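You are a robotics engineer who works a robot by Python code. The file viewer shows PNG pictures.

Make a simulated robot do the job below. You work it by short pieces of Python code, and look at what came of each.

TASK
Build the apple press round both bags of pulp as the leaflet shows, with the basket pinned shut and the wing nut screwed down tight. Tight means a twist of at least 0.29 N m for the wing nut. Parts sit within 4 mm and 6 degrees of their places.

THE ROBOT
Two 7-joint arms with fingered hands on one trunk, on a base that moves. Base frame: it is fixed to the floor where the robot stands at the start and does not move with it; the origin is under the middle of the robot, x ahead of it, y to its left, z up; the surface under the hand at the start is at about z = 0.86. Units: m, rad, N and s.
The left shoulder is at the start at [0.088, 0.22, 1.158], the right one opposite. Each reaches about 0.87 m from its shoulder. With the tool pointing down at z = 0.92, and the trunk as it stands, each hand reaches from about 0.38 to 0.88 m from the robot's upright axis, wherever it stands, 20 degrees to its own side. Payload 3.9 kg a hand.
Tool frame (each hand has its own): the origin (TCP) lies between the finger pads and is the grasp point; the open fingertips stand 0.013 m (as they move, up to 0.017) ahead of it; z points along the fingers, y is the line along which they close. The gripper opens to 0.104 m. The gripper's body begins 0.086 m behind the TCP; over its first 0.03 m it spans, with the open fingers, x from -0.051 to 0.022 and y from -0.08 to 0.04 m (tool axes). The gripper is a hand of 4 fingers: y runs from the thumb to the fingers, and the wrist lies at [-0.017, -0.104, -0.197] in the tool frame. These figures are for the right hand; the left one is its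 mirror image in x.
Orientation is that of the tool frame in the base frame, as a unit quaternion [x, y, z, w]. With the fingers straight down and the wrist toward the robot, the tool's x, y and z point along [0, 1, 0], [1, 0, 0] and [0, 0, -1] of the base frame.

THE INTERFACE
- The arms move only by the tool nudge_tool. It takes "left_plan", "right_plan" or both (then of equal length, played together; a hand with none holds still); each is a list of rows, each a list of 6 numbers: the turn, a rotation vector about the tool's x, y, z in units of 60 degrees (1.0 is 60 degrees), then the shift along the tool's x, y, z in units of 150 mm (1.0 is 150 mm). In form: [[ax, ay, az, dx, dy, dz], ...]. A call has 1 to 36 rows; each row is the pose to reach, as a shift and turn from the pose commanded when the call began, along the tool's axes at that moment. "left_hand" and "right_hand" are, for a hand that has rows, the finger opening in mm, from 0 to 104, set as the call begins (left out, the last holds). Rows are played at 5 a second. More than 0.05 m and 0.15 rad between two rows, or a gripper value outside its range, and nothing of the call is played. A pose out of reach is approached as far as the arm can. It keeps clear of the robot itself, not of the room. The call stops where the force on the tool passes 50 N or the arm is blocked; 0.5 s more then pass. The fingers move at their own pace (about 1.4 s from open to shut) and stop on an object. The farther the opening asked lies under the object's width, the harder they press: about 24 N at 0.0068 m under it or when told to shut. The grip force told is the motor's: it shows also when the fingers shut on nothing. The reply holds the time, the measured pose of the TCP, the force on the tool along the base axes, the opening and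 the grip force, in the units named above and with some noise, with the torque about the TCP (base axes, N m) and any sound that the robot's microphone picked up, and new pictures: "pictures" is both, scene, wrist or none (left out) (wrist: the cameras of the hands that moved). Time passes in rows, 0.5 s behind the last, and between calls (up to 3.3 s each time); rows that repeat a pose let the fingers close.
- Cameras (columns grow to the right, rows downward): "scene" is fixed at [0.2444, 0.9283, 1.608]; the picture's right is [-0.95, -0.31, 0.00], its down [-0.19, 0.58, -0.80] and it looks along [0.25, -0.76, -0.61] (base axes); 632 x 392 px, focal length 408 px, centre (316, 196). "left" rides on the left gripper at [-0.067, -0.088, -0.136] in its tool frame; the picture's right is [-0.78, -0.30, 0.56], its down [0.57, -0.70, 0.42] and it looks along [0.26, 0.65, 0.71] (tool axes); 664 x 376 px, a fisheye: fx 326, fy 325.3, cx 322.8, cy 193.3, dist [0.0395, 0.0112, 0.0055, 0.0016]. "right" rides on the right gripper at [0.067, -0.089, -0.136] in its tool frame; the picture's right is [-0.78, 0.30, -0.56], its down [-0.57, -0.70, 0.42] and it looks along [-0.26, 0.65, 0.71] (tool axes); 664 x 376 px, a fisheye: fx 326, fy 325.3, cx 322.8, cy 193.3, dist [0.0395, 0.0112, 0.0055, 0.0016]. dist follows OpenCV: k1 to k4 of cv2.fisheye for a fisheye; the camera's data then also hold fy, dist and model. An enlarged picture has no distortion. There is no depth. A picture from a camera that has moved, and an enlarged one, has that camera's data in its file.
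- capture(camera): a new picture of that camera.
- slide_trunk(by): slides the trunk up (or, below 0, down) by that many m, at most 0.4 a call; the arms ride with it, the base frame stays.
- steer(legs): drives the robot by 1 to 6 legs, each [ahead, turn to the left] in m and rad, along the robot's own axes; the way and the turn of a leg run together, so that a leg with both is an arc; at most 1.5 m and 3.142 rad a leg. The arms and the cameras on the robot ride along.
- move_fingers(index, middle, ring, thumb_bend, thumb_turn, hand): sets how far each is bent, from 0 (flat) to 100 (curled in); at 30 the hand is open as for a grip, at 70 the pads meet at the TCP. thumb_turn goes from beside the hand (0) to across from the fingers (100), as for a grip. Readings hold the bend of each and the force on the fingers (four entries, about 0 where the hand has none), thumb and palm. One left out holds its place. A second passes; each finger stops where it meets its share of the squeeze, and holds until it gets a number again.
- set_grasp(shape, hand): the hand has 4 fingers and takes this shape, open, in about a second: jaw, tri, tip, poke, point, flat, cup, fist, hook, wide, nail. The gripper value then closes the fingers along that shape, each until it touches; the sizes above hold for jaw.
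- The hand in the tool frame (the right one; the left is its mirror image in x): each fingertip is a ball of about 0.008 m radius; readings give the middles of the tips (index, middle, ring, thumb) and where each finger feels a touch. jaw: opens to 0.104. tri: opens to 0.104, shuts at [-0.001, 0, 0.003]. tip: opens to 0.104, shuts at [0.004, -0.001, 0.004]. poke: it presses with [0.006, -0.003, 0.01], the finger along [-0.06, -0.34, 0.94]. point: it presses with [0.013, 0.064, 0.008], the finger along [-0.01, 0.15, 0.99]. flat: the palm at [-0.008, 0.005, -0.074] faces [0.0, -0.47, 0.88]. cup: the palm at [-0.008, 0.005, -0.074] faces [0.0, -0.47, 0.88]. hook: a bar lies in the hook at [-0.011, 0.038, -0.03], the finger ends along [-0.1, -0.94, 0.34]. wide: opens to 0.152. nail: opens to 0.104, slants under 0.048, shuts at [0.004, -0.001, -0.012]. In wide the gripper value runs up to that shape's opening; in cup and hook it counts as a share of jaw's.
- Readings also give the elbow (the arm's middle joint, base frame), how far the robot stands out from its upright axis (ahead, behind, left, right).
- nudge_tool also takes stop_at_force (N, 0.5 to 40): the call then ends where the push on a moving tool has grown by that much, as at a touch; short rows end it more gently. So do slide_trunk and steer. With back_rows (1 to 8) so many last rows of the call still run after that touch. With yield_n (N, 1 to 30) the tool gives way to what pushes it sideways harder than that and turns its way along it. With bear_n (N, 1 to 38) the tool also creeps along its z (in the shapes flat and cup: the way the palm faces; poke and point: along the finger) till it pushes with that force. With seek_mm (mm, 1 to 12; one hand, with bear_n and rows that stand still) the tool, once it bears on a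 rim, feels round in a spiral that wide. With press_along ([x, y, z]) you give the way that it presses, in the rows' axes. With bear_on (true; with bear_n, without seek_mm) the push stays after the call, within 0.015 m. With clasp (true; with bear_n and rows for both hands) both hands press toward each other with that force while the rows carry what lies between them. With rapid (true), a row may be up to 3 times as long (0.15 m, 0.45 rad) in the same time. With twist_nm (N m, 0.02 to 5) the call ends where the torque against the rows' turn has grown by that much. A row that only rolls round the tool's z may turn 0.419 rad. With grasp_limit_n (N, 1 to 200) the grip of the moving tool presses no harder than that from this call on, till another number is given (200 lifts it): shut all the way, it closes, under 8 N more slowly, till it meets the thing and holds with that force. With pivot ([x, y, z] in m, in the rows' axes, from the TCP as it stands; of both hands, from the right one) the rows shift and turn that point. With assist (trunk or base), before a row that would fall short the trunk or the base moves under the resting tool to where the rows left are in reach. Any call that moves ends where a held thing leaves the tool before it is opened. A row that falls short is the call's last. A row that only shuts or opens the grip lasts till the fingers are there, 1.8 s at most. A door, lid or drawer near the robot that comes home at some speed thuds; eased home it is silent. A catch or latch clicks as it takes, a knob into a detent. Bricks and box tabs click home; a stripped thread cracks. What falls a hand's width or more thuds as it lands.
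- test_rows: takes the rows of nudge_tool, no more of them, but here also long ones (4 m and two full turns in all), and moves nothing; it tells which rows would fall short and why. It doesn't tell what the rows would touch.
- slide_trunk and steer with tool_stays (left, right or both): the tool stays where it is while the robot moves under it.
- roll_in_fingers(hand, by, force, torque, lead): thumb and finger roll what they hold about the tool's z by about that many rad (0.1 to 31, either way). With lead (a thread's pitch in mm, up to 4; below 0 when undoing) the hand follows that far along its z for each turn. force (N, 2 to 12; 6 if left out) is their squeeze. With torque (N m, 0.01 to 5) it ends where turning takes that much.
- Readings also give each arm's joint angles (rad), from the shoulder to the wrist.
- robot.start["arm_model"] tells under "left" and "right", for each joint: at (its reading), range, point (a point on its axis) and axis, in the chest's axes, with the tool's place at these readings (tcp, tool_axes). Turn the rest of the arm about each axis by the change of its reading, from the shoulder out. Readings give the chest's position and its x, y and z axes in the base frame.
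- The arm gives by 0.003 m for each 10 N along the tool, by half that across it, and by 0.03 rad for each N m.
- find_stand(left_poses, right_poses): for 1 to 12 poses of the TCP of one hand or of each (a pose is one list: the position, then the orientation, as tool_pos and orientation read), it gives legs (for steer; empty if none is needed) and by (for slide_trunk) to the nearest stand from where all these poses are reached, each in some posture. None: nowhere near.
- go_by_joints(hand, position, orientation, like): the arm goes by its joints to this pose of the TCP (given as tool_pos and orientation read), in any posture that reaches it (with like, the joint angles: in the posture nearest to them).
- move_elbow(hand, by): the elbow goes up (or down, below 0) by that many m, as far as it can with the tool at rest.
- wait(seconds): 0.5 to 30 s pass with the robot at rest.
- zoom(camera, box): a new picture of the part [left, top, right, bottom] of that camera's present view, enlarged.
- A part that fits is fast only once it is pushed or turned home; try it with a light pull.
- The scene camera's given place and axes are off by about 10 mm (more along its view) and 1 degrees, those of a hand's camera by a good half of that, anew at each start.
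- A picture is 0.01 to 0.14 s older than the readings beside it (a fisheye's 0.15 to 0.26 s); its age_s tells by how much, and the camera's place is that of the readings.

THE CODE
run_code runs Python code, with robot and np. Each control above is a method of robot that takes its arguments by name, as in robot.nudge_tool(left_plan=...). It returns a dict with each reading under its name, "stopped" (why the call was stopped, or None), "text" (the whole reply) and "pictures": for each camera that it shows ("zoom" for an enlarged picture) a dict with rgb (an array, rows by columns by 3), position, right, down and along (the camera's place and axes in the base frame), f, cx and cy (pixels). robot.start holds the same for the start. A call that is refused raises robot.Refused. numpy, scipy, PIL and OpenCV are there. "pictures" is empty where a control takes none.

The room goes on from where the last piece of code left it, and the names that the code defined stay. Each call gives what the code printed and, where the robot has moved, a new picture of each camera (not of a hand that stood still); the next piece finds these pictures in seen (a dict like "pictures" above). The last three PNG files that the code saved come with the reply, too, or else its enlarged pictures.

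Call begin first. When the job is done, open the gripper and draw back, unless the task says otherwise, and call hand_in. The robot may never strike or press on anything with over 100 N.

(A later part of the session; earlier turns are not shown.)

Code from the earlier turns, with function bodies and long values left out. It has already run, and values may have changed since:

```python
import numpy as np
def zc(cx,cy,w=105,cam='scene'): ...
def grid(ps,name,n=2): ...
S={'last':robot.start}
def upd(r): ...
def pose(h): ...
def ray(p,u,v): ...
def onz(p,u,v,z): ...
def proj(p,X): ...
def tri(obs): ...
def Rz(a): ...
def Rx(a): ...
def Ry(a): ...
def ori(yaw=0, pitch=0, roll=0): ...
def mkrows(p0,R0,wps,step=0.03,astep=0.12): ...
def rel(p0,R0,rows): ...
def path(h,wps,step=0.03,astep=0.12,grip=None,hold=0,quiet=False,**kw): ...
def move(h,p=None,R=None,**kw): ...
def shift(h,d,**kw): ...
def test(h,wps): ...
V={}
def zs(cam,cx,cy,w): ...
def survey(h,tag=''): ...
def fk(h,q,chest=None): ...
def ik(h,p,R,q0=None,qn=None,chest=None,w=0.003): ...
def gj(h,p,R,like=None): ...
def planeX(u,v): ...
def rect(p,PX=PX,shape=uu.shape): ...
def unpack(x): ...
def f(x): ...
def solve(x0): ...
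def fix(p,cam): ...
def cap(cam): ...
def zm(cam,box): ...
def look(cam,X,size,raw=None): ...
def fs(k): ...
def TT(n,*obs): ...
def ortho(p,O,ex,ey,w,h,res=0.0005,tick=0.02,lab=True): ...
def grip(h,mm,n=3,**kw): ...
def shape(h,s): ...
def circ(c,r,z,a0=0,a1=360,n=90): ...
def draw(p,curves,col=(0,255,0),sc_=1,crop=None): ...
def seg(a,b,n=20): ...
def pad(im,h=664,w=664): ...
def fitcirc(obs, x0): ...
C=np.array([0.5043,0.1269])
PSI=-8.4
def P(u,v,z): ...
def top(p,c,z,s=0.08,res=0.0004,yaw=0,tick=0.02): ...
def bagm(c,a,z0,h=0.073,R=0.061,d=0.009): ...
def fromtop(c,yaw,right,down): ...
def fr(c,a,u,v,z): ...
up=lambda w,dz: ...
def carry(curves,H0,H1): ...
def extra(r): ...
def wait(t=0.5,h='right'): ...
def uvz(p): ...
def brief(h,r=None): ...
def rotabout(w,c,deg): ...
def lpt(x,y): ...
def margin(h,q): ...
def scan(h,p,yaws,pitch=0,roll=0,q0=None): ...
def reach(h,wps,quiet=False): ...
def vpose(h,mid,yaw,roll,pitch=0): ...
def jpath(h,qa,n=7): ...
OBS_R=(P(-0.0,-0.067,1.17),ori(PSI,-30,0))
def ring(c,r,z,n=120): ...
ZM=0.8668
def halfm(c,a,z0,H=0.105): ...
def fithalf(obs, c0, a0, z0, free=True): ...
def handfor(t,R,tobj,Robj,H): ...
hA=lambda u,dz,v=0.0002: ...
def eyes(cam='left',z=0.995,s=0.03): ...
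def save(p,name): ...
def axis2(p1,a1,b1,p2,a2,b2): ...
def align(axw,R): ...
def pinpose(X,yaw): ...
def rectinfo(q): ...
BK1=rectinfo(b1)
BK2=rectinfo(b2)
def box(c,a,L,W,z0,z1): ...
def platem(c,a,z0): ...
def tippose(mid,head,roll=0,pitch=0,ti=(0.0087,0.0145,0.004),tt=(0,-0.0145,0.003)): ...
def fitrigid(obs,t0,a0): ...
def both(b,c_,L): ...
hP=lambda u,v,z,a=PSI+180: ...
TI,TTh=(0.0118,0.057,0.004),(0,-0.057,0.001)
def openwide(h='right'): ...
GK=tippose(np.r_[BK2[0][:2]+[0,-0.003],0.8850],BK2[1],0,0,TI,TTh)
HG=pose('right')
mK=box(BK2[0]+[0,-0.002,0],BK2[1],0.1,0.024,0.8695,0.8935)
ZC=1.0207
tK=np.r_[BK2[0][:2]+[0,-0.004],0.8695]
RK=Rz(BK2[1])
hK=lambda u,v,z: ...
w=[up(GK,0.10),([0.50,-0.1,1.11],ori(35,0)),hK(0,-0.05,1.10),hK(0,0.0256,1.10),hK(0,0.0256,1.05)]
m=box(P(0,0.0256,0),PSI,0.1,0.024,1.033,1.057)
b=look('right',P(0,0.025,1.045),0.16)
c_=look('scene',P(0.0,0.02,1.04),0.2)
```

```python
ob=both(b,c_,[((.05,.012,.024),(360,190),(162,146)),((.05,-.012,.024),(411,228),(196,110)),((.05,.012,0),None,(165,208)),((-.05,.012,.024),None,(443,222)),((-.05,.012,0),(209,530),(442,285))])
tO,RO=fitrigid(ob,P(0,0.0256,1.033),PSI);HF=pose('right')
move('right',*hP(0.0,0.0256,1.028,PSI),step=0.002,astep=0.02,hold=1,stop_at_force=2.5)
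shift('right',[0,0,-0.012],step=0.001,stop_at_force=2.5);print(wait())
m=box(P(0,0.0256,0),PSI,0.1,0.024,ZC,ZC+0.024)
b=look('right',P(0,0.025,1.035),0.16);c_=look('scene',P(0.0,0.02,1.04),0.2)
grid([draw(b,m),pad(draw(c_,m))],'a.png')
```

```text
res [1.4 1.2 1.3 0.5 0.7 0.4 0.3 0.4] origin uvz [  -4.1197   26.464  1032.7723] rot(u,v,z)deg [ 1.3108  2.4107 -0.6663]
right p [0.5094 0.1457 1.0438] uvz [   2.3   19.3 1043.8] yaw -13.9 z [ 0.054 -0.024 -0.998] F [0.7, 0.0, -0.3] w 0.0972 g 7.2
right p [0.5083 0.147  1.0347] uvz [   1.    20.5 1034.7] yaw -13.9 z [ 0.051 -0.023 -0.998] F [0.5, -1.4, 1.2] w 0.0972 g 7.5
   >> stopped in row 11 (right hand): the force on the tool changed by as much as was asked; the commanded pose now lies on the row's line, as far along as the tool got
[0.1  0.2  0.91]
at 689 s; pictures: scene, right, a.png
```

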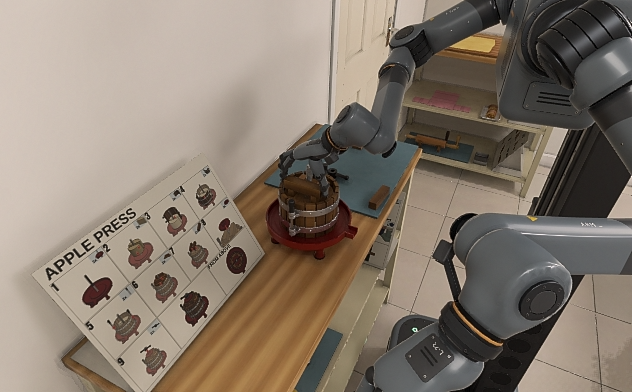

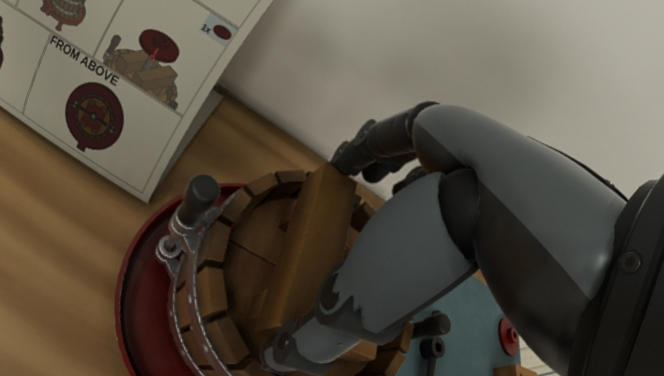

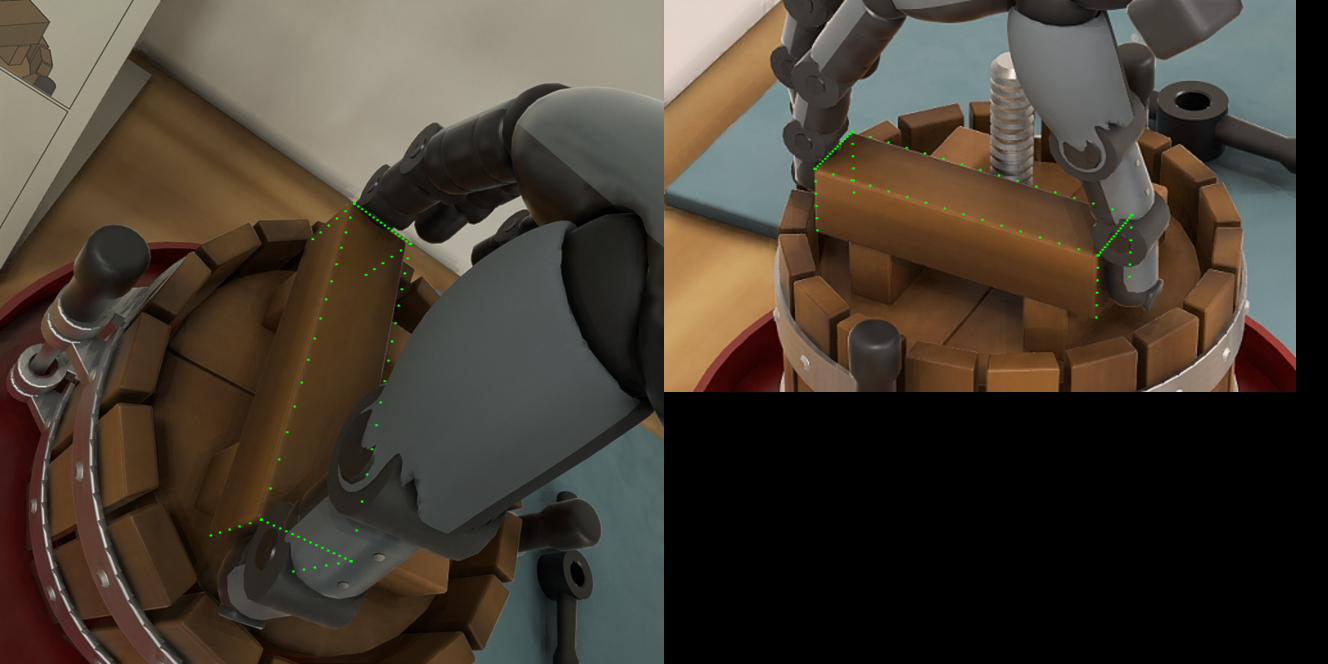

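```python
r=upd(robot.move_fingers(hand='right',index=24,thumb_bend=15));wait(1);print(S['last']['right_bend'],S['last']['right_finger forces'],S['last']['right_fingertips'])
shift('right',[0,0,0.08],step=0.008,stop_at_force=3,quiet=True)
GK=tippose(np.r_[BK1[0][:2]+[0,-0.003],0.8850],BK1[1],0,0,TI,TTh)
w=[(P(-0.03,-0.08,1.12),ori(20,0)),([0.42,-0.06,1.06],ori(60,0)),up(GK,0.10)]
if reach('right',w+[GK]):
    path('right',w,step=0.025,grip=128)
    move('right',*up(GK,0.03),step=0.012,hold=2)
mK=box(BK1[0]+[0,-0.003,0],BK1[1],0.1,0.024,0.8695,0.8935)
b=look('right',BK1[0],0.18);c_=look('scene',BK1[0]+[0,0,0.02],0.24)
grid([draw(b,mK),pad(draw(c_,mK))],'a.png');print(S['last']['right_joint angles'],S['last']['right_fingertips'])
```

```text
[24.0, 24.0, 22.0, 18.0, 97.0] [0.1, 0.0, 0.0, 0.0, 0.0, 0.0] [[0.0127, 0.0677, -0.0012], [-0.0112, 0.0722, -0.0027], [-0.0362, 0.072, -0.0072], [0.0001, -0.0714, -0.0035]]
every row is in reach
right p [ 0.3518 -0.0746  0.9838] uvz [-121.4 -221.6  983.8] yaw 71.1 z [ 0.007  0.029 -1.   ] F [-0.1, -0.6, -0.3] w 0.1289 g 0.1
right p [ 0.3531 -0.0722  0.9205] uvz [-120.5 -219.1  920.5] yaw 71.7 z [ 0.004  0.028 -1.   ] F [-0.7, -0.6, 0.1] w 0.1289 g 0.0
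[0.698, 1.054, -1.733, 1.976, 0.225, -0.274, 0.583] [[0.0141, 0.0714, -0.0046], [-0.0112, 0.0722, -0.0027], [-0.0362, 0.072, -0.0072], [-0.0001, -0.0725, -0.0053]]
at 700 s; pictures: scene, right, a.png
```

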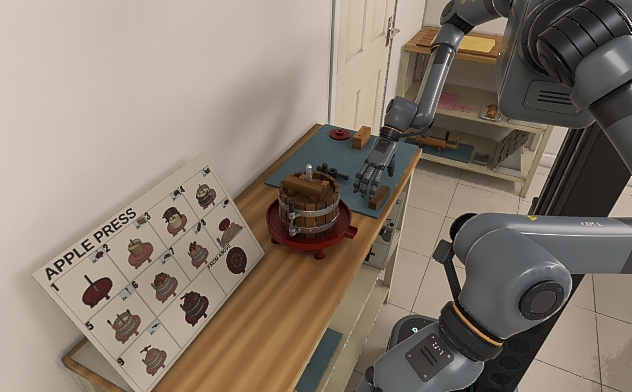

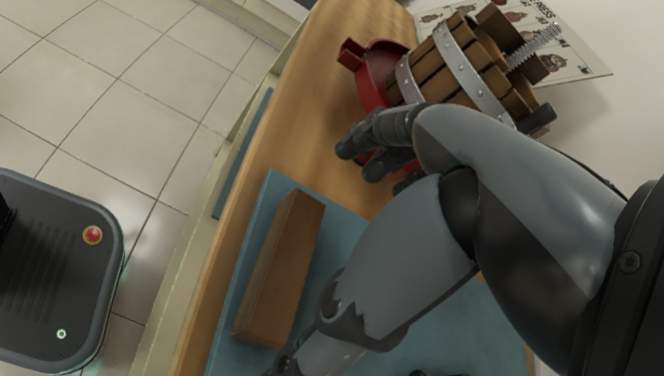

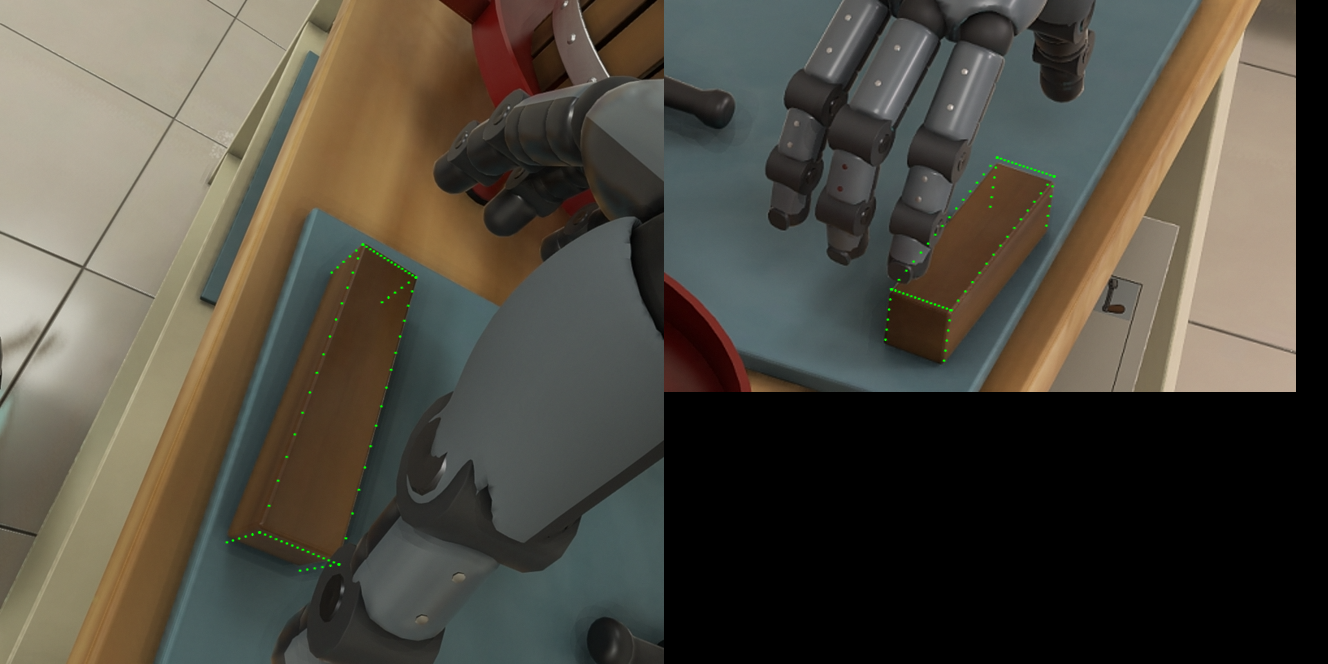

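```python
move('right',GK[0]+[0,0.001,0],GK[1],step=0.006,stop_at_force=3,hold=1,grasp_limit_n=24)
r=upd(robot.move_fingers(hand='right',index=60,thumb_bend=55));wait(2);print(S['last']['right_finger forces'],S['last']['right_fingertips'])
HG=pose('right')
shift('right',[0,0,0.025],step=0.005,hold=3);print(S['last']['right_mean force'],S['last']['right_finger forces'])
tK=np.r_[BK1[0][:2]+[0,-0.003],0.8695];RK=Rz(BK1[1])
w=[up(GK,0.08),([0.44,-0.10,1.06],ori(55,0)),([0.49,-0.06,1.11],ori(20,0)),hK(0,-0.06,1.09),hK(0,-0.028,1.08)]
if S['last']['right_finger forces'][0]>3 and reach('right',w+[hK(0,-0.023,1.02)]):
    path('right',w,step=0.02,astep=0.1)
    move('right',*hK(0.001,-0.025,1.033),step=0.008,stop_at_force=2.5,hold=2)
m=box(P(0,-0.0232,0),PSI,0.1,0.024,1.033,1.057)
b=look('right',P(0,-0.02,1.045),0.16);c_=look('scene',P(0.0,-0.01,1.045),0.2)
grid([draw(b,m),pad(draw(c_,m))],'a.png');print(S['last']['right_joint angles'],S['last']['right_finger forces'])
```

```text
right p [ 0.3545 -0.0759  0.8875] uvz [-118.6 -222.5  887.5] yaw 71.8 z [ 0.003  0.02  -1.   ] F [0.3, 0.2, -0.1] w 0.1289 g 0.1
[8.5, 0.0, 0.0, 0.1, 8.6, 0.1] [[0.0135, 0.0548, 0.0009], [-0.0112, 0.0722, -0.0027], [-0.0362, 0.072, -0.0072], [0.0013, -0.0568, 0.002]]
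right p [ 0.3537 -0.0752  0.9107] uvz [-119.5 -221.9  910.7] yaw 71.7 z [ 0.005  0.021 -1.   ] F [0.4, -0.1, 0.1] w 0.0962 g 8.1
[0.05, -0.06, -0.67] [8.5, 0.0, 0.1, 0.0, 8.5, 0.1]
every row is in reach
right p [0.4965 0.0951 1.0991] uvz [  -3.1  -32.6 1099.1] yaw -14.1 z [ 0.022 -0.006 -1.   ] F [-0.2, -0.6, -0.7] w 0.0962 g 8.8
right p [0.5004 0.0955 1.0501] uvz [   0.7  -31.6 1050.1] yaw -14.1 z [ 0.022 -0.003 -1.   ] F [-0.4, 0.5, -0.7] w 0.0962 g 8.7
[1.059, 0.312, -1.545, 1.688, 0.412, -1.588, 1.965] [8.5, 0.1, 0.0, 0.0, 8.4, 0.1]
at 715 s; pictures: scene, right, a.png
```

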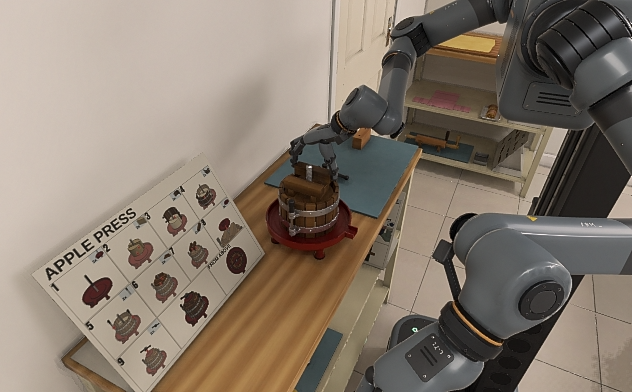

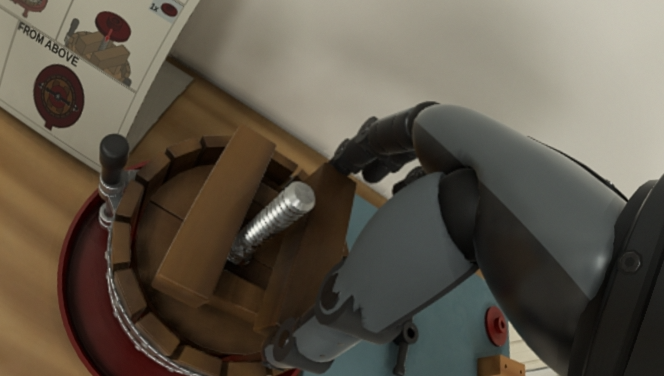

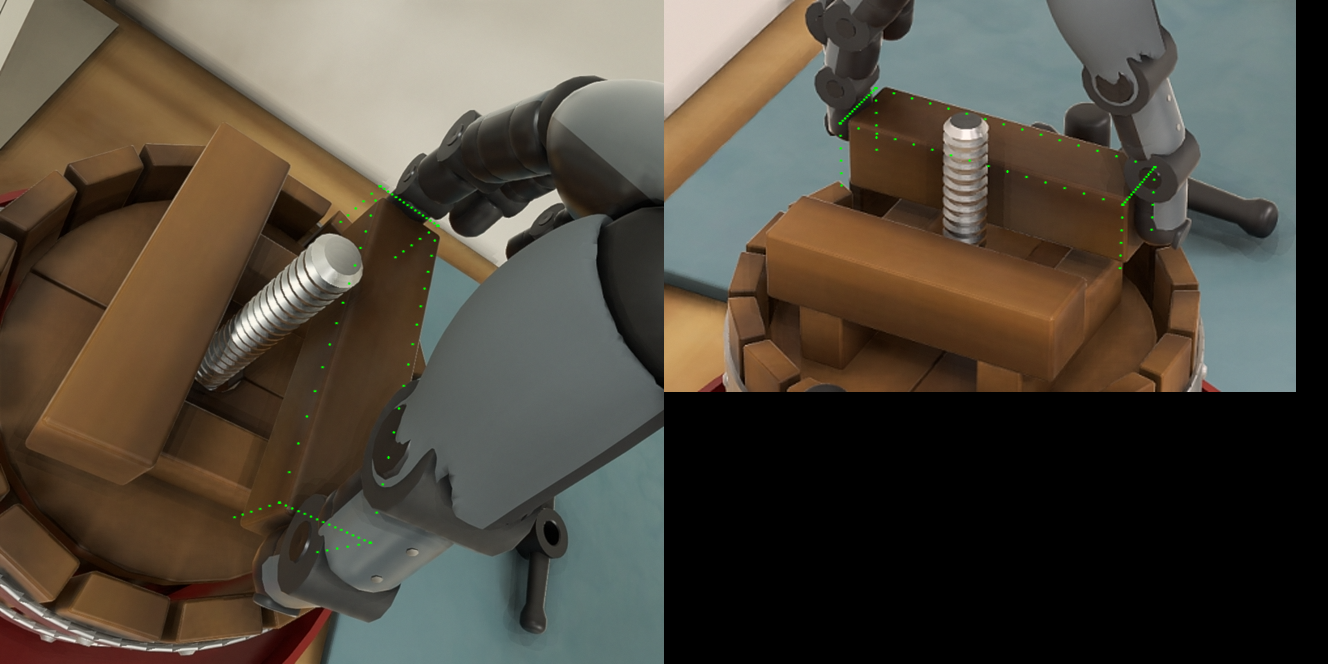

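```python
ob=both(b,c_,[((.05,.012,.024),(221,123),(103,230)),((.05,-.012,.024),(290,163),(139,196)),((.05,.012,0),None,(104,296)),((-.05,.012,.024),(38,420),(388,317)),((-.05,-.012,.024),(157,466),(423,278)),((-.05,.012,0),(26,445),(386,382))])
fitrigid(ob,P(0,0.0256,1.02),PSI)
ob=both(b,c_,[((.05,.012,.024),(388,197),(184,123)),((.05,-.012,.024),(440,236),(220,87)),((.05,.012,0),None,(186,184)),((-.05,.012,.024),None,(466,201)),((-.05,.012,0),(241,524),(464,262))])
tO,RO=fitrigid(ob,P(0,-0.0232,1.033),PSI);HF=pose('right')
move('right',*hP(0.0,-0.0232,1.028,PSI),step=0.002,astep=0.02,hold=1,stop_at_force=2.5)
shift('right',[0,0,-0.012],step=0.001,stop_at_force=2.5);print(wait())
m=box(P(0,-0.0232,0),PSI,0.1,0.024,ZC,ZC+0.024)+box(P(0,0.0256,0),PSI,0.1,0.024,ZC,ZC+0.024)
b=look('right',P(0,0.0,1.035),0.16);c_=look('scene',P(0.0,0.0,1.04),0.2)
grid([draw(b,m),pad(draw(c_,m))],'a.png')
```

```text
res [1.9 1.5 0.8 0.3 0.3 0.6 0.6 0.8 0.3 0.7 0.8] origin uvz [  -0.6027   26.3821 1020.8045] rot(u,v,z)deg [0.0692 0.6798 0.32  ]
res [0.7 0.4 0.8 0.3 0.3 0.5 0.5 0.6] origin uvz [  -1.5372  -25.8568 1032.5431] rot(u,v,z)deg [ 0.9151  1.0723 -0.5376]
right p [0.501  0.0972 1.0453] uvz [   1.1  -29.9 1045.3] yaw -13.7 z [ 0.036 -0.02  -0.999] F [-0.4, -0.4, -0.4] w 0.0962 g 8.6
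right p [0.5015 0.0979 1.0373] uvz [   1.5  -29.1 1037.3] yaw -13.7 z [ 0.036 -0.017 -0.999] F [0.3, -0.9, 1.8] w 0.0962 g 8.2
   >> stopped in row 12 (right hand): the force on the tool changed by as much as was asked; the commanded pose now lies on the row's line, as far along as the tool got
[0.26 0.36 0.68]
at 720 s; pictures: scene, right, a.png
```

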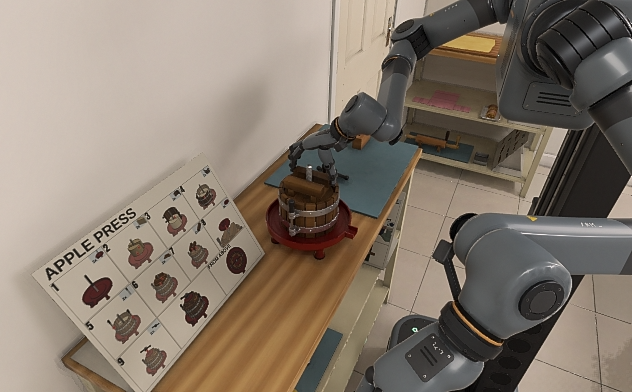

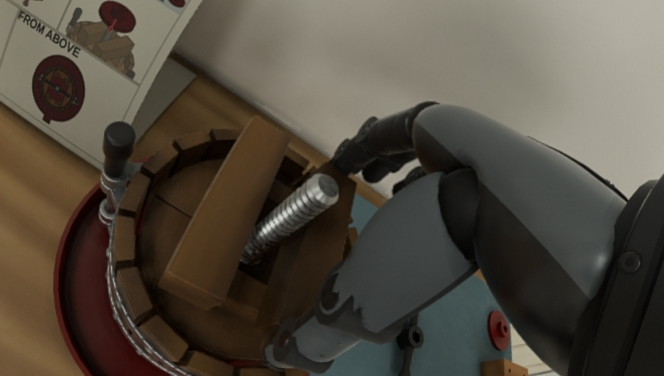

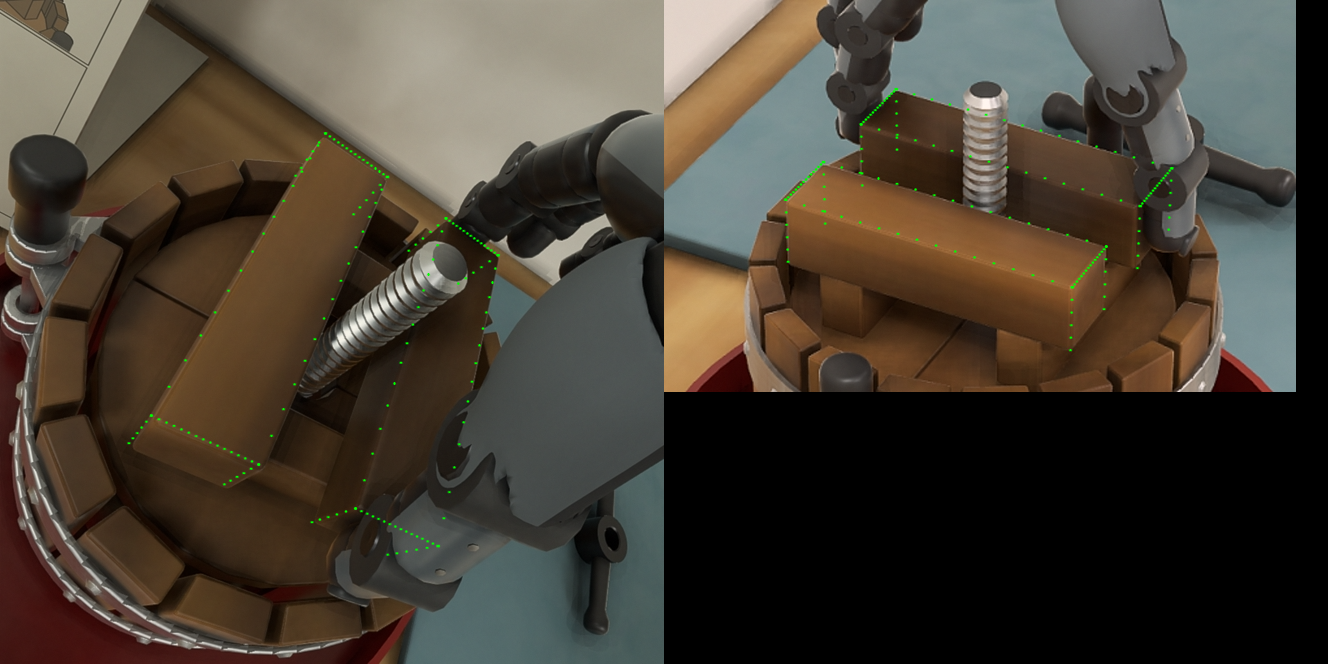

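```python
r=upd(robot.move_fingers(hand='right',index=24,thumb_bend=15));wait(1);print(S['last']['right_finger forces'])
shift('right',[0,0,0.08],step=0.008,stop_at_force=3,quiet=True)
shape('right','tri')
if reach('right',[OBS_R]): move('right',*OBS_R,hold=2,grip=50)
b=look('right',P(0.0,0,1.0),0.2);V['top3']=b;print(uvz(b['position']))
i1=top(b,C,1.0447,s=0.083,res=0.00025,yaw=PSI,tick=0.01)
w=[([0.53,-0.1,1.14],ori(0,-20)),([0.54,-0.21,1.02],ori(0,-20))]
if reach('right',w): path('right',w,hold=2)
V['n1']=look('right',[0.517,-0.1485,0.88],0.14)
w=[([0.57,-0.45,1.0],ori(0,-15))]
if reach('right',w): path('right',w,hold=2)
V['w1']=look('right',[0.567,-0.422,0.88],0.11)
V['s_n']=look('scene',[0.517,-0.1485,0.88],0.17);V['s_w']=look('scene',[0.567,-0.422,0.88],0.15)
grid([pad(i1),V['n1'],V['w1'],np.vstack([pad(V['s_n']['rgb'][30:],332),pad(V['s_w']['rgb'][30:],332)])],'a.png')
```

```text
[0.0, 0.0, 0.0, 0.0, 0.0, 0.1]
every row is in reach
right p [0.4951 0.0619 1.1702] uvz [   0.4  -65.6 1170.2] yaw -8.6 z [-0.495  0.078 -0.865] F [0.0, 0.6, -0.3] w 0.0493 g 0.1
[-0.0095 -0.0019  1.3315]
every row is in reach
right p [ 0.5406 -0.2124  1.0218] uvz [  85.5 -330.4 1021.8] yaw 0.5 z [-0.337 -0.007 -0.941] F [0.4, 0.5, -0.4] w 0.05 g 0.0
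every row is in reach
right p [ 0.5694 -0.4491  1.0002] uvz [ 148.5 -560.3 1000.2] yaw -0.2 z [-0.259  0.005 -0.966] F [-0.5, -0.3, 0.5] w 0.05 g 0.1
at 734 s; pictures: scene, right, a.png
```

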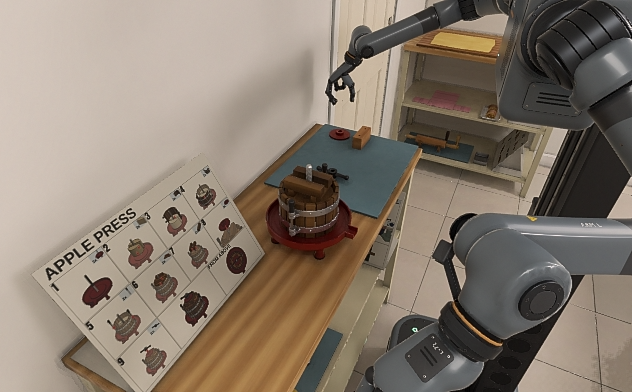

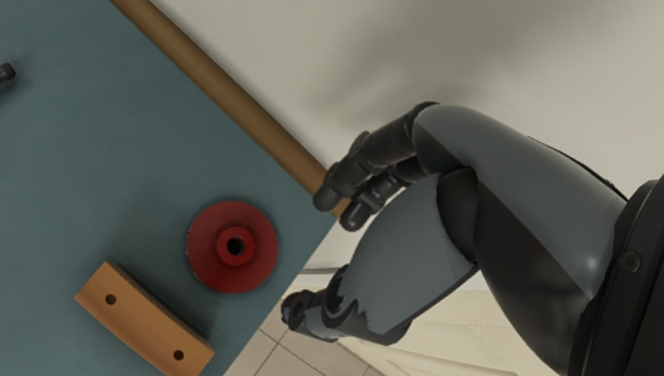

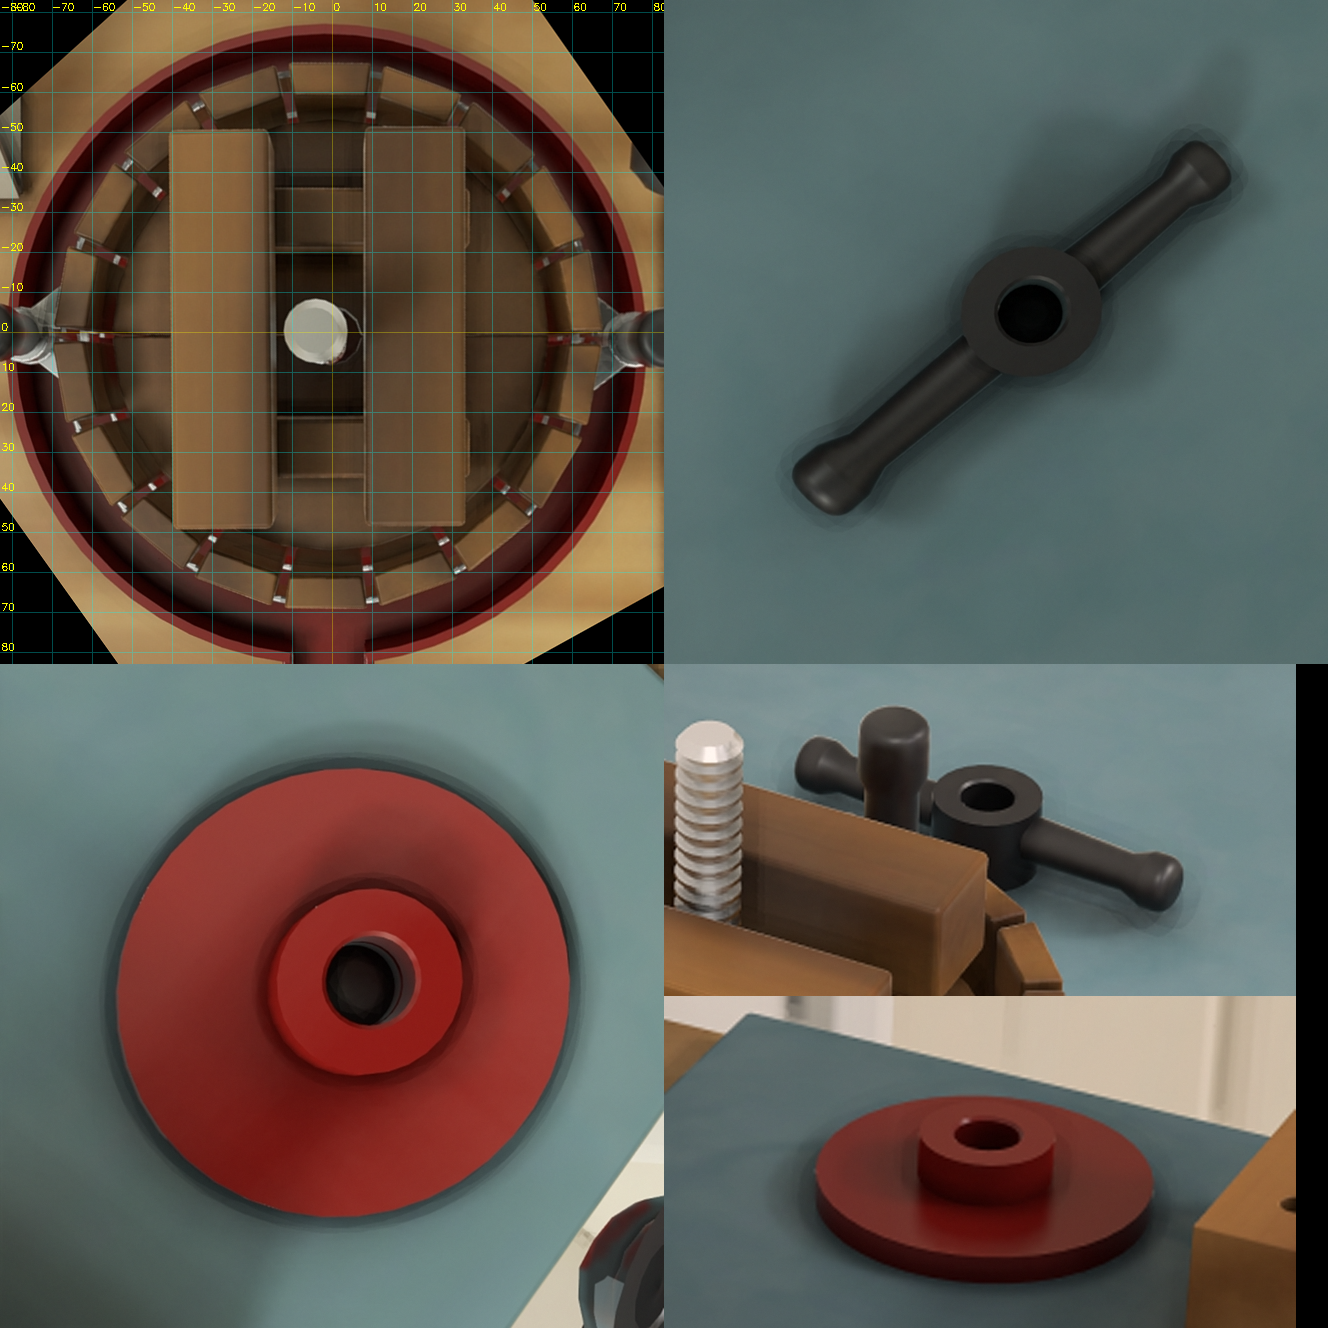

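```python
n1,w1,sn,sw=V['n1'],V['w1'],V['s_n'],V['s_w']
WT=TT('washer top',(w1,372,314),(sw,323,168))
print('boss',fitcirc([(w1,[(277,318),(373,225),(463,314),(366,410)]),(sw,[(255,168),(392,172),(322,199)])],[.567,-.422,.888,.015]))
print('hole',fitcirc([(w1,[(323,316),(373,267),(420,314),(370,361)]),(sw,[(289,168),(357,169),(323,153),(323,184)])],[.567,-.422,.888,.008]))
print('flange',fitcirc([(w1,[(117,330),(355,104),(569,318),(340,553)]),(sw,[(152,208),(490,214),(320,290),(310,129)])],[.567,-.422,.877,.039]))
NT=TT('nut top',(n1,368,312),(sn,324,162))
print('hub',fitcirc([(n1,[(298,315),(370,246),(437,308),(366,377)]),(sn,[(269,162),(378,166),(324,191),(324,131)])],[.517,-.148,.89,.015]))
print('nhole',fitcirc([(n1,[(332,313),(368,278),(404,311),(367,346)]),(sn,[(297,162),(351,163),(324,148),(324,177)])],[.517,-.148,.89,.008]))
E1=TT('wing far',(n1,535,173),(sn,158,131));E2=TT('wing near',(n1,169,475),(sn,493,247));d=E1-E2;print(np.linalg.norm(d),np.degrees(np.arctan2(d[1],d[0])))
```

```text
washer top [ 0.5664 -0.4235  0.8868] [0.1 0.1]
boss (array([ 0.5662, -0.4237,  0.8871,  0.0161]), np.float64(0.000212613449454193))
hole (array([ 0.5664, -0.4235,  0.8867,  0.0081]), np.float64(0.00035811454188011335))
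flange (array([ 0.5662, -0.4235,  0.8763,  0.0401]), np.float64(0.00018804778191979649))
nut top [ 0.5153 -0.1471  0.8918] [0. 0.]
hub (array([ 0.5156, -0.1472,  0.8921,  0.0148]), np.float64(0.0002963789667496542))
nhole (array([ 0.5154, -0.1472,  0.8916,  0.0075]), np.float64(0.00041006907082585895))
wing far [ 0.5661 -0.1592  0.8834] [0.1 0.1]
wing near [ 0.4648 -0.1346  0.8834] [0.5 0.5]
0.10426285081306332 -13.652758821715492
at 734 s; pictures: none, as the robot has not moved
```

```python
WC=np.array([0.5663,-0.4245]);R=ori(10,0.0)
GW=(np.r_[WC,0.8763+0.013]+R@[0.001,-0.001,0],R)
path('right',[up(GW,0.06),up(GW,0.015)],grip=46,step=0.015,hold=2)
def washm(c,z0): return [circ(c,.04,z0+.007,n=70),circ(c,.016,z0+.018,n=36),circ(c,.008,z0+.018,n=20)]
mW=washm(WC,0.8693)
b0=look('right',np.r_[WC,0.885],0.12)
move('right',*up(GW,0.004),step=0.003,hold=1,stop_at_force=3)
shift('right',[0,0,-0.009],step=0.0008,stop_at_force=2.5);print(wait(),S['last']['right_finger forces'],S['last'].get('right_touch'))
c_=look('scene',np.r_[WC,0.89],0.16)
grid([draw(b0,mW),pad(draw(c_,mW))],'a.png')
```

```text
right p [ 0.564  -0.4248  0.9039] uvz [ 139.7 -537.1  903.9] yaw 9.9 z [-0.004 -0.002 -1.   ] F [-0.3, 0.3, 0.6] w 0.046 g 0.0
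right p [ 0.5643 -0.4228  0.8927] uvz [ 139.7 -535.   892.7] yaw 10.0 z [ 0.006  0.    -1.   ] F [-0.1, -0.4, -0.3] w 0.046 g 0.0
right p [ 0.5651 -0.422   0.8891] uvz [ 140.3 -534.1  889.1] yaw 10.0 z [ 0.003  0.    -1.   ] F [0.1, 0.4, 0.5] w 0.0463 g 0.0
   >> stopped in row 10 (right hand): the force on the tool changed by as much as was asked; the commanded pose now lies on the row's line, as far along as the tool got
[-0.15  0.16  0.51] [0.0, 0.2, 0.0, 0.0, 0.8, 0.0] [None, None, None, [0.0036, -0.0361, 0.0131]]
at 740 s; pictures: scene, right, a.png
```

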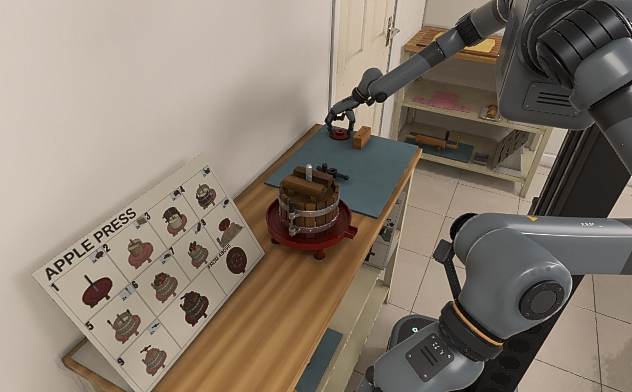

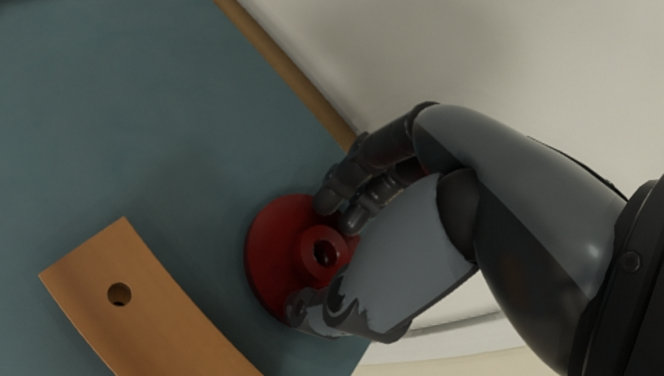

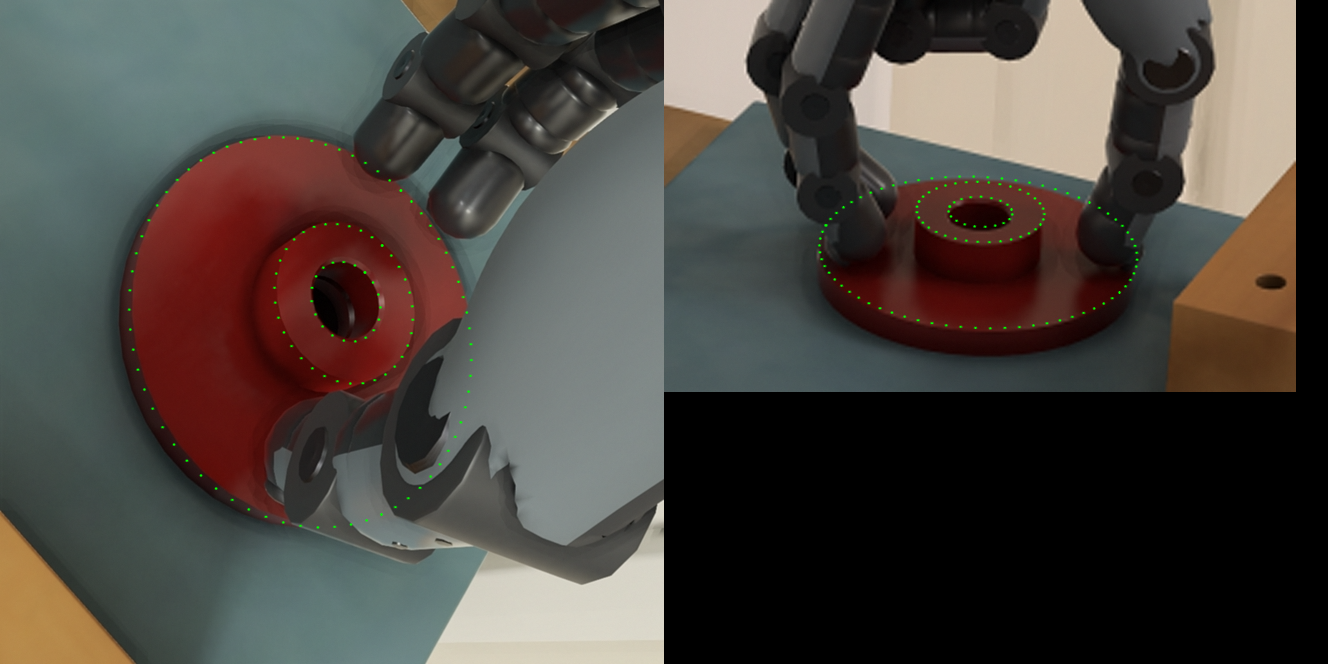

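```python
grip('right',0,8,grasp_limit_n=16);print(S['last'].get('right_touch'))
HG=pose('right')
shift('right',[0,0,0.012],step=0.002,hold=8);print(S['last']['right_mean force'],S['last']['right_finger forces'],S['last'].get('right_touch'))
m=carry(mW,HG,pose('right'))
b=look('right',np.r_[WC,0.897],0.12);c_=look('scene',np.r_[WC,0.9],0.16)
grid([draw(b,m),pad(draw(c_,m))],'a.png')
```

```text
w 0.0238 g 11.6 ff [5.3, 6.4, 0.1, 0.0, 12.0, 0.1] tips [[0.007, 0.019, 0.004], [-0.011, 0.021, 0.003], [-0.03, -0.006, -0.062], [0.0, -0.021, 0.003]] F [0.09, 0.64, 1.25] None
[[0.0066, 0.0135, 0.0044], [-0.0109, 0.0136, 0.0045], None, [-0.0008, -0.0167, 0.0048]]
right p [ 0.5653 -0.4224  0.8986] uvz [ 140.6 -534.5  898.6] yaw 10.0 z [ 0.003  0.    -1.   ] F [0.2, 0.0, -2.7] w 0.0243 g 16.2
[0.12, -0.16, -2.88] [6.5, 8.1, 0.0, 0.0, 14.0, 0.0] [[0.005, 0.0154, 0.004], [-0.0104, 0.0144, 0.0037], None, [-0.0026, -0.0152, 0.0027]]
at 746 s; pictures: scene, right, a.png
```

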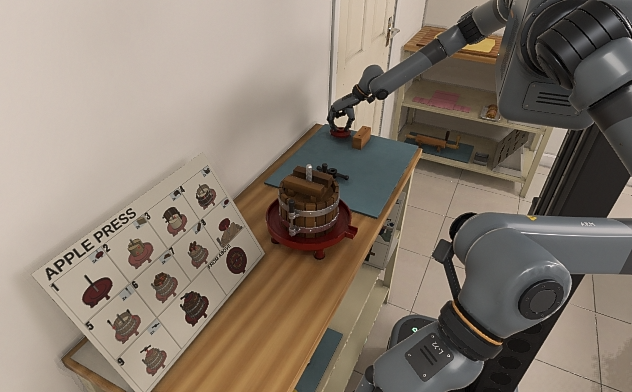

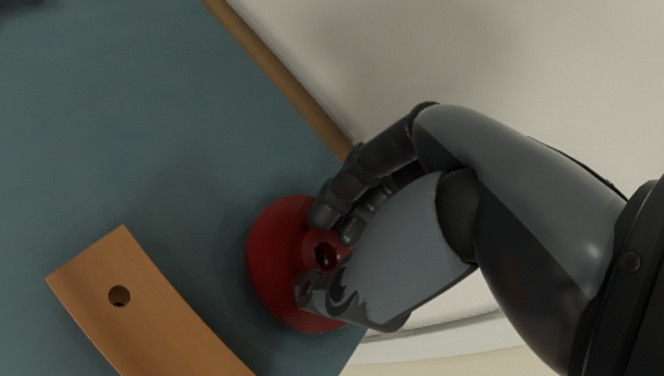

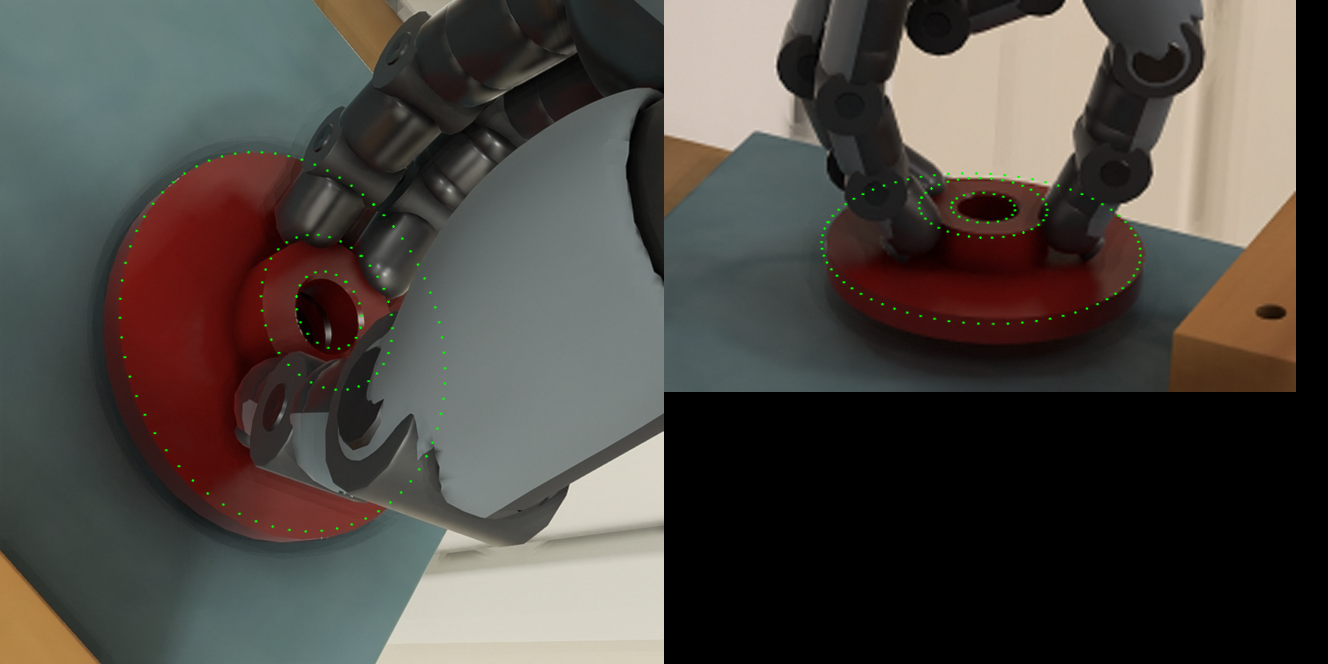

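```python
print(wait(4),S['last']['right_touch'],S['last']['right_width'])
c2=look('scene',np.r_[WC,0.9],0.16)
d=np.abs(c2['rgb'].astype(int)-c_['rgb'].astype(int)).mean();print(d)
R=pose('right')[1]
w=[(np.r_[WC+[0,0.02],0.93],R),([0.58,-0.12,0.95],R)]
if reach('right',w): path('right',w,step=0.012,hold=2)
print(S['last']['right_mean force'],S['last']['right_touch'])
p,R=pose('right');b=look('right',p+[0,0,-0.003],0.12)
grid([draw(b,carry(mW,HG,pose('right'))),pad(draw(c2,m))],'a.png')
```

```text
[ 0.01  0.05 -2.84] [[0.0056, 0.0152, 0.0037], [-0.0099, 0.0163, 0.0034], None, [-0.0001, -0.015, 0.0028]] 0.0238
2.2693896387668993
every row is in reach
right p [ 0.5811 -0.1194  0.9517] uvz [ 112.  -232.4  951.7] yaw 10.0 z [ 0.003  0.    -1.   ] F [-0.3, -0.1, -3.3] w 0.0234 g 16.0
[0.42, -0.3, -2.91] [[0.0051, 0.0142, 0.0042], [-0.009, 0.0138, 0.0026], None, [-0.0023, -0.0157, 0.0021]]
at 756 s; pictures: scene, right, a.png
```

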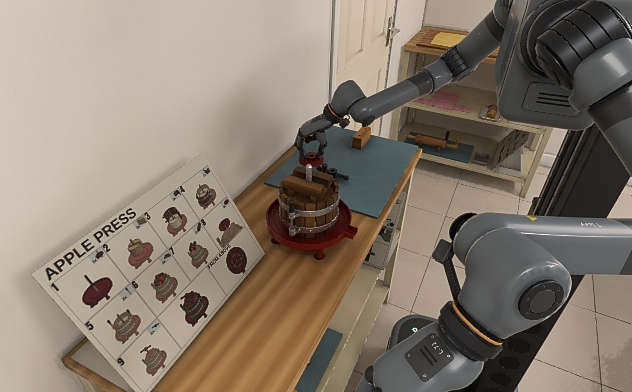

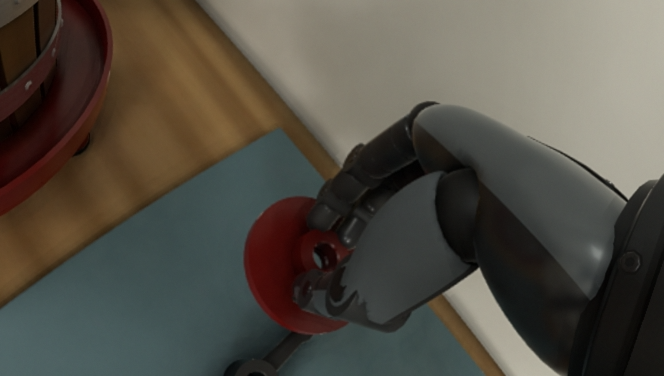

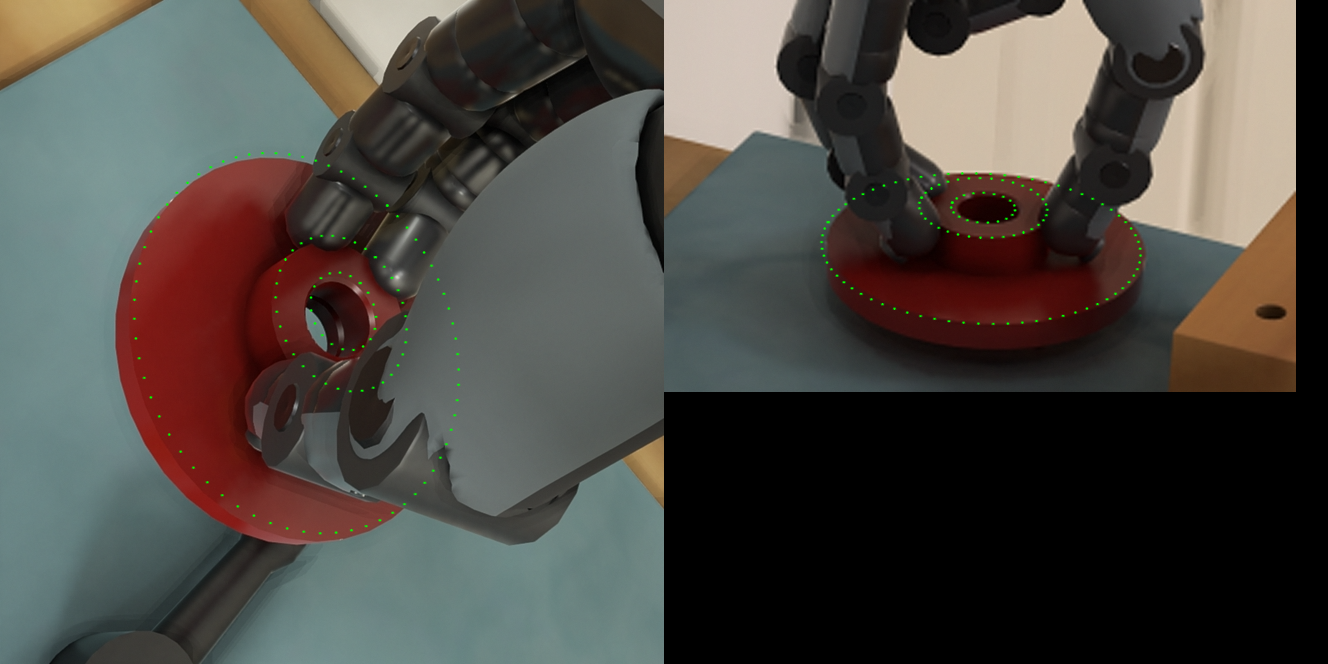

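```python
SP=P(0.0,0.0012,1.0797)
hW=lambda X: handfor(np.array(X),np.eye(3),np.r_[WC+[-0.0005,0],0.8693],np.eye(3),HG)
w=[([0.57,-0.1,1.12],R),hW(SP+[0,-0.03,0.025]),hW(SP+[0,0,0.02])]
if reach('right',w+[hW(SP-[0,0,0.036])]):
    path('right',w,step=0.012)
    move('right',*hW(SP+[0,0,0.010]),step=0.004,hold=2,stop_at_force=2.5)
m=washm(SP,1.0897)+[circ(SP,0.005,SP[2],n=16)]
b=look('right',SP+[0,0,0.02],0.12);c_=look('scene',SP+[0,0,0.005],0.16)
grid([draw(b,m),pad(draw(c_,m))],'a.png')
```

```text
every row is in reach
right p [0.5044 0.1304 1.1179] uvz [  -0.4    3.5 1117.9] yaw 10.0 z [ 0.003  0.    -1.   ] F [0.5, -0.4, -2.9] w 0.0221 g 15.8
right p [0.5036 0.1293 1.1106] uvz [  -1.     2.3 1110.6] yaw 10.0 z [ 0.01   0.002 -1.   ] F [0.3, 0.3, -2.6] w 0.0221 g 16.0
at 765 s; pictures: scene, right, a.png
```

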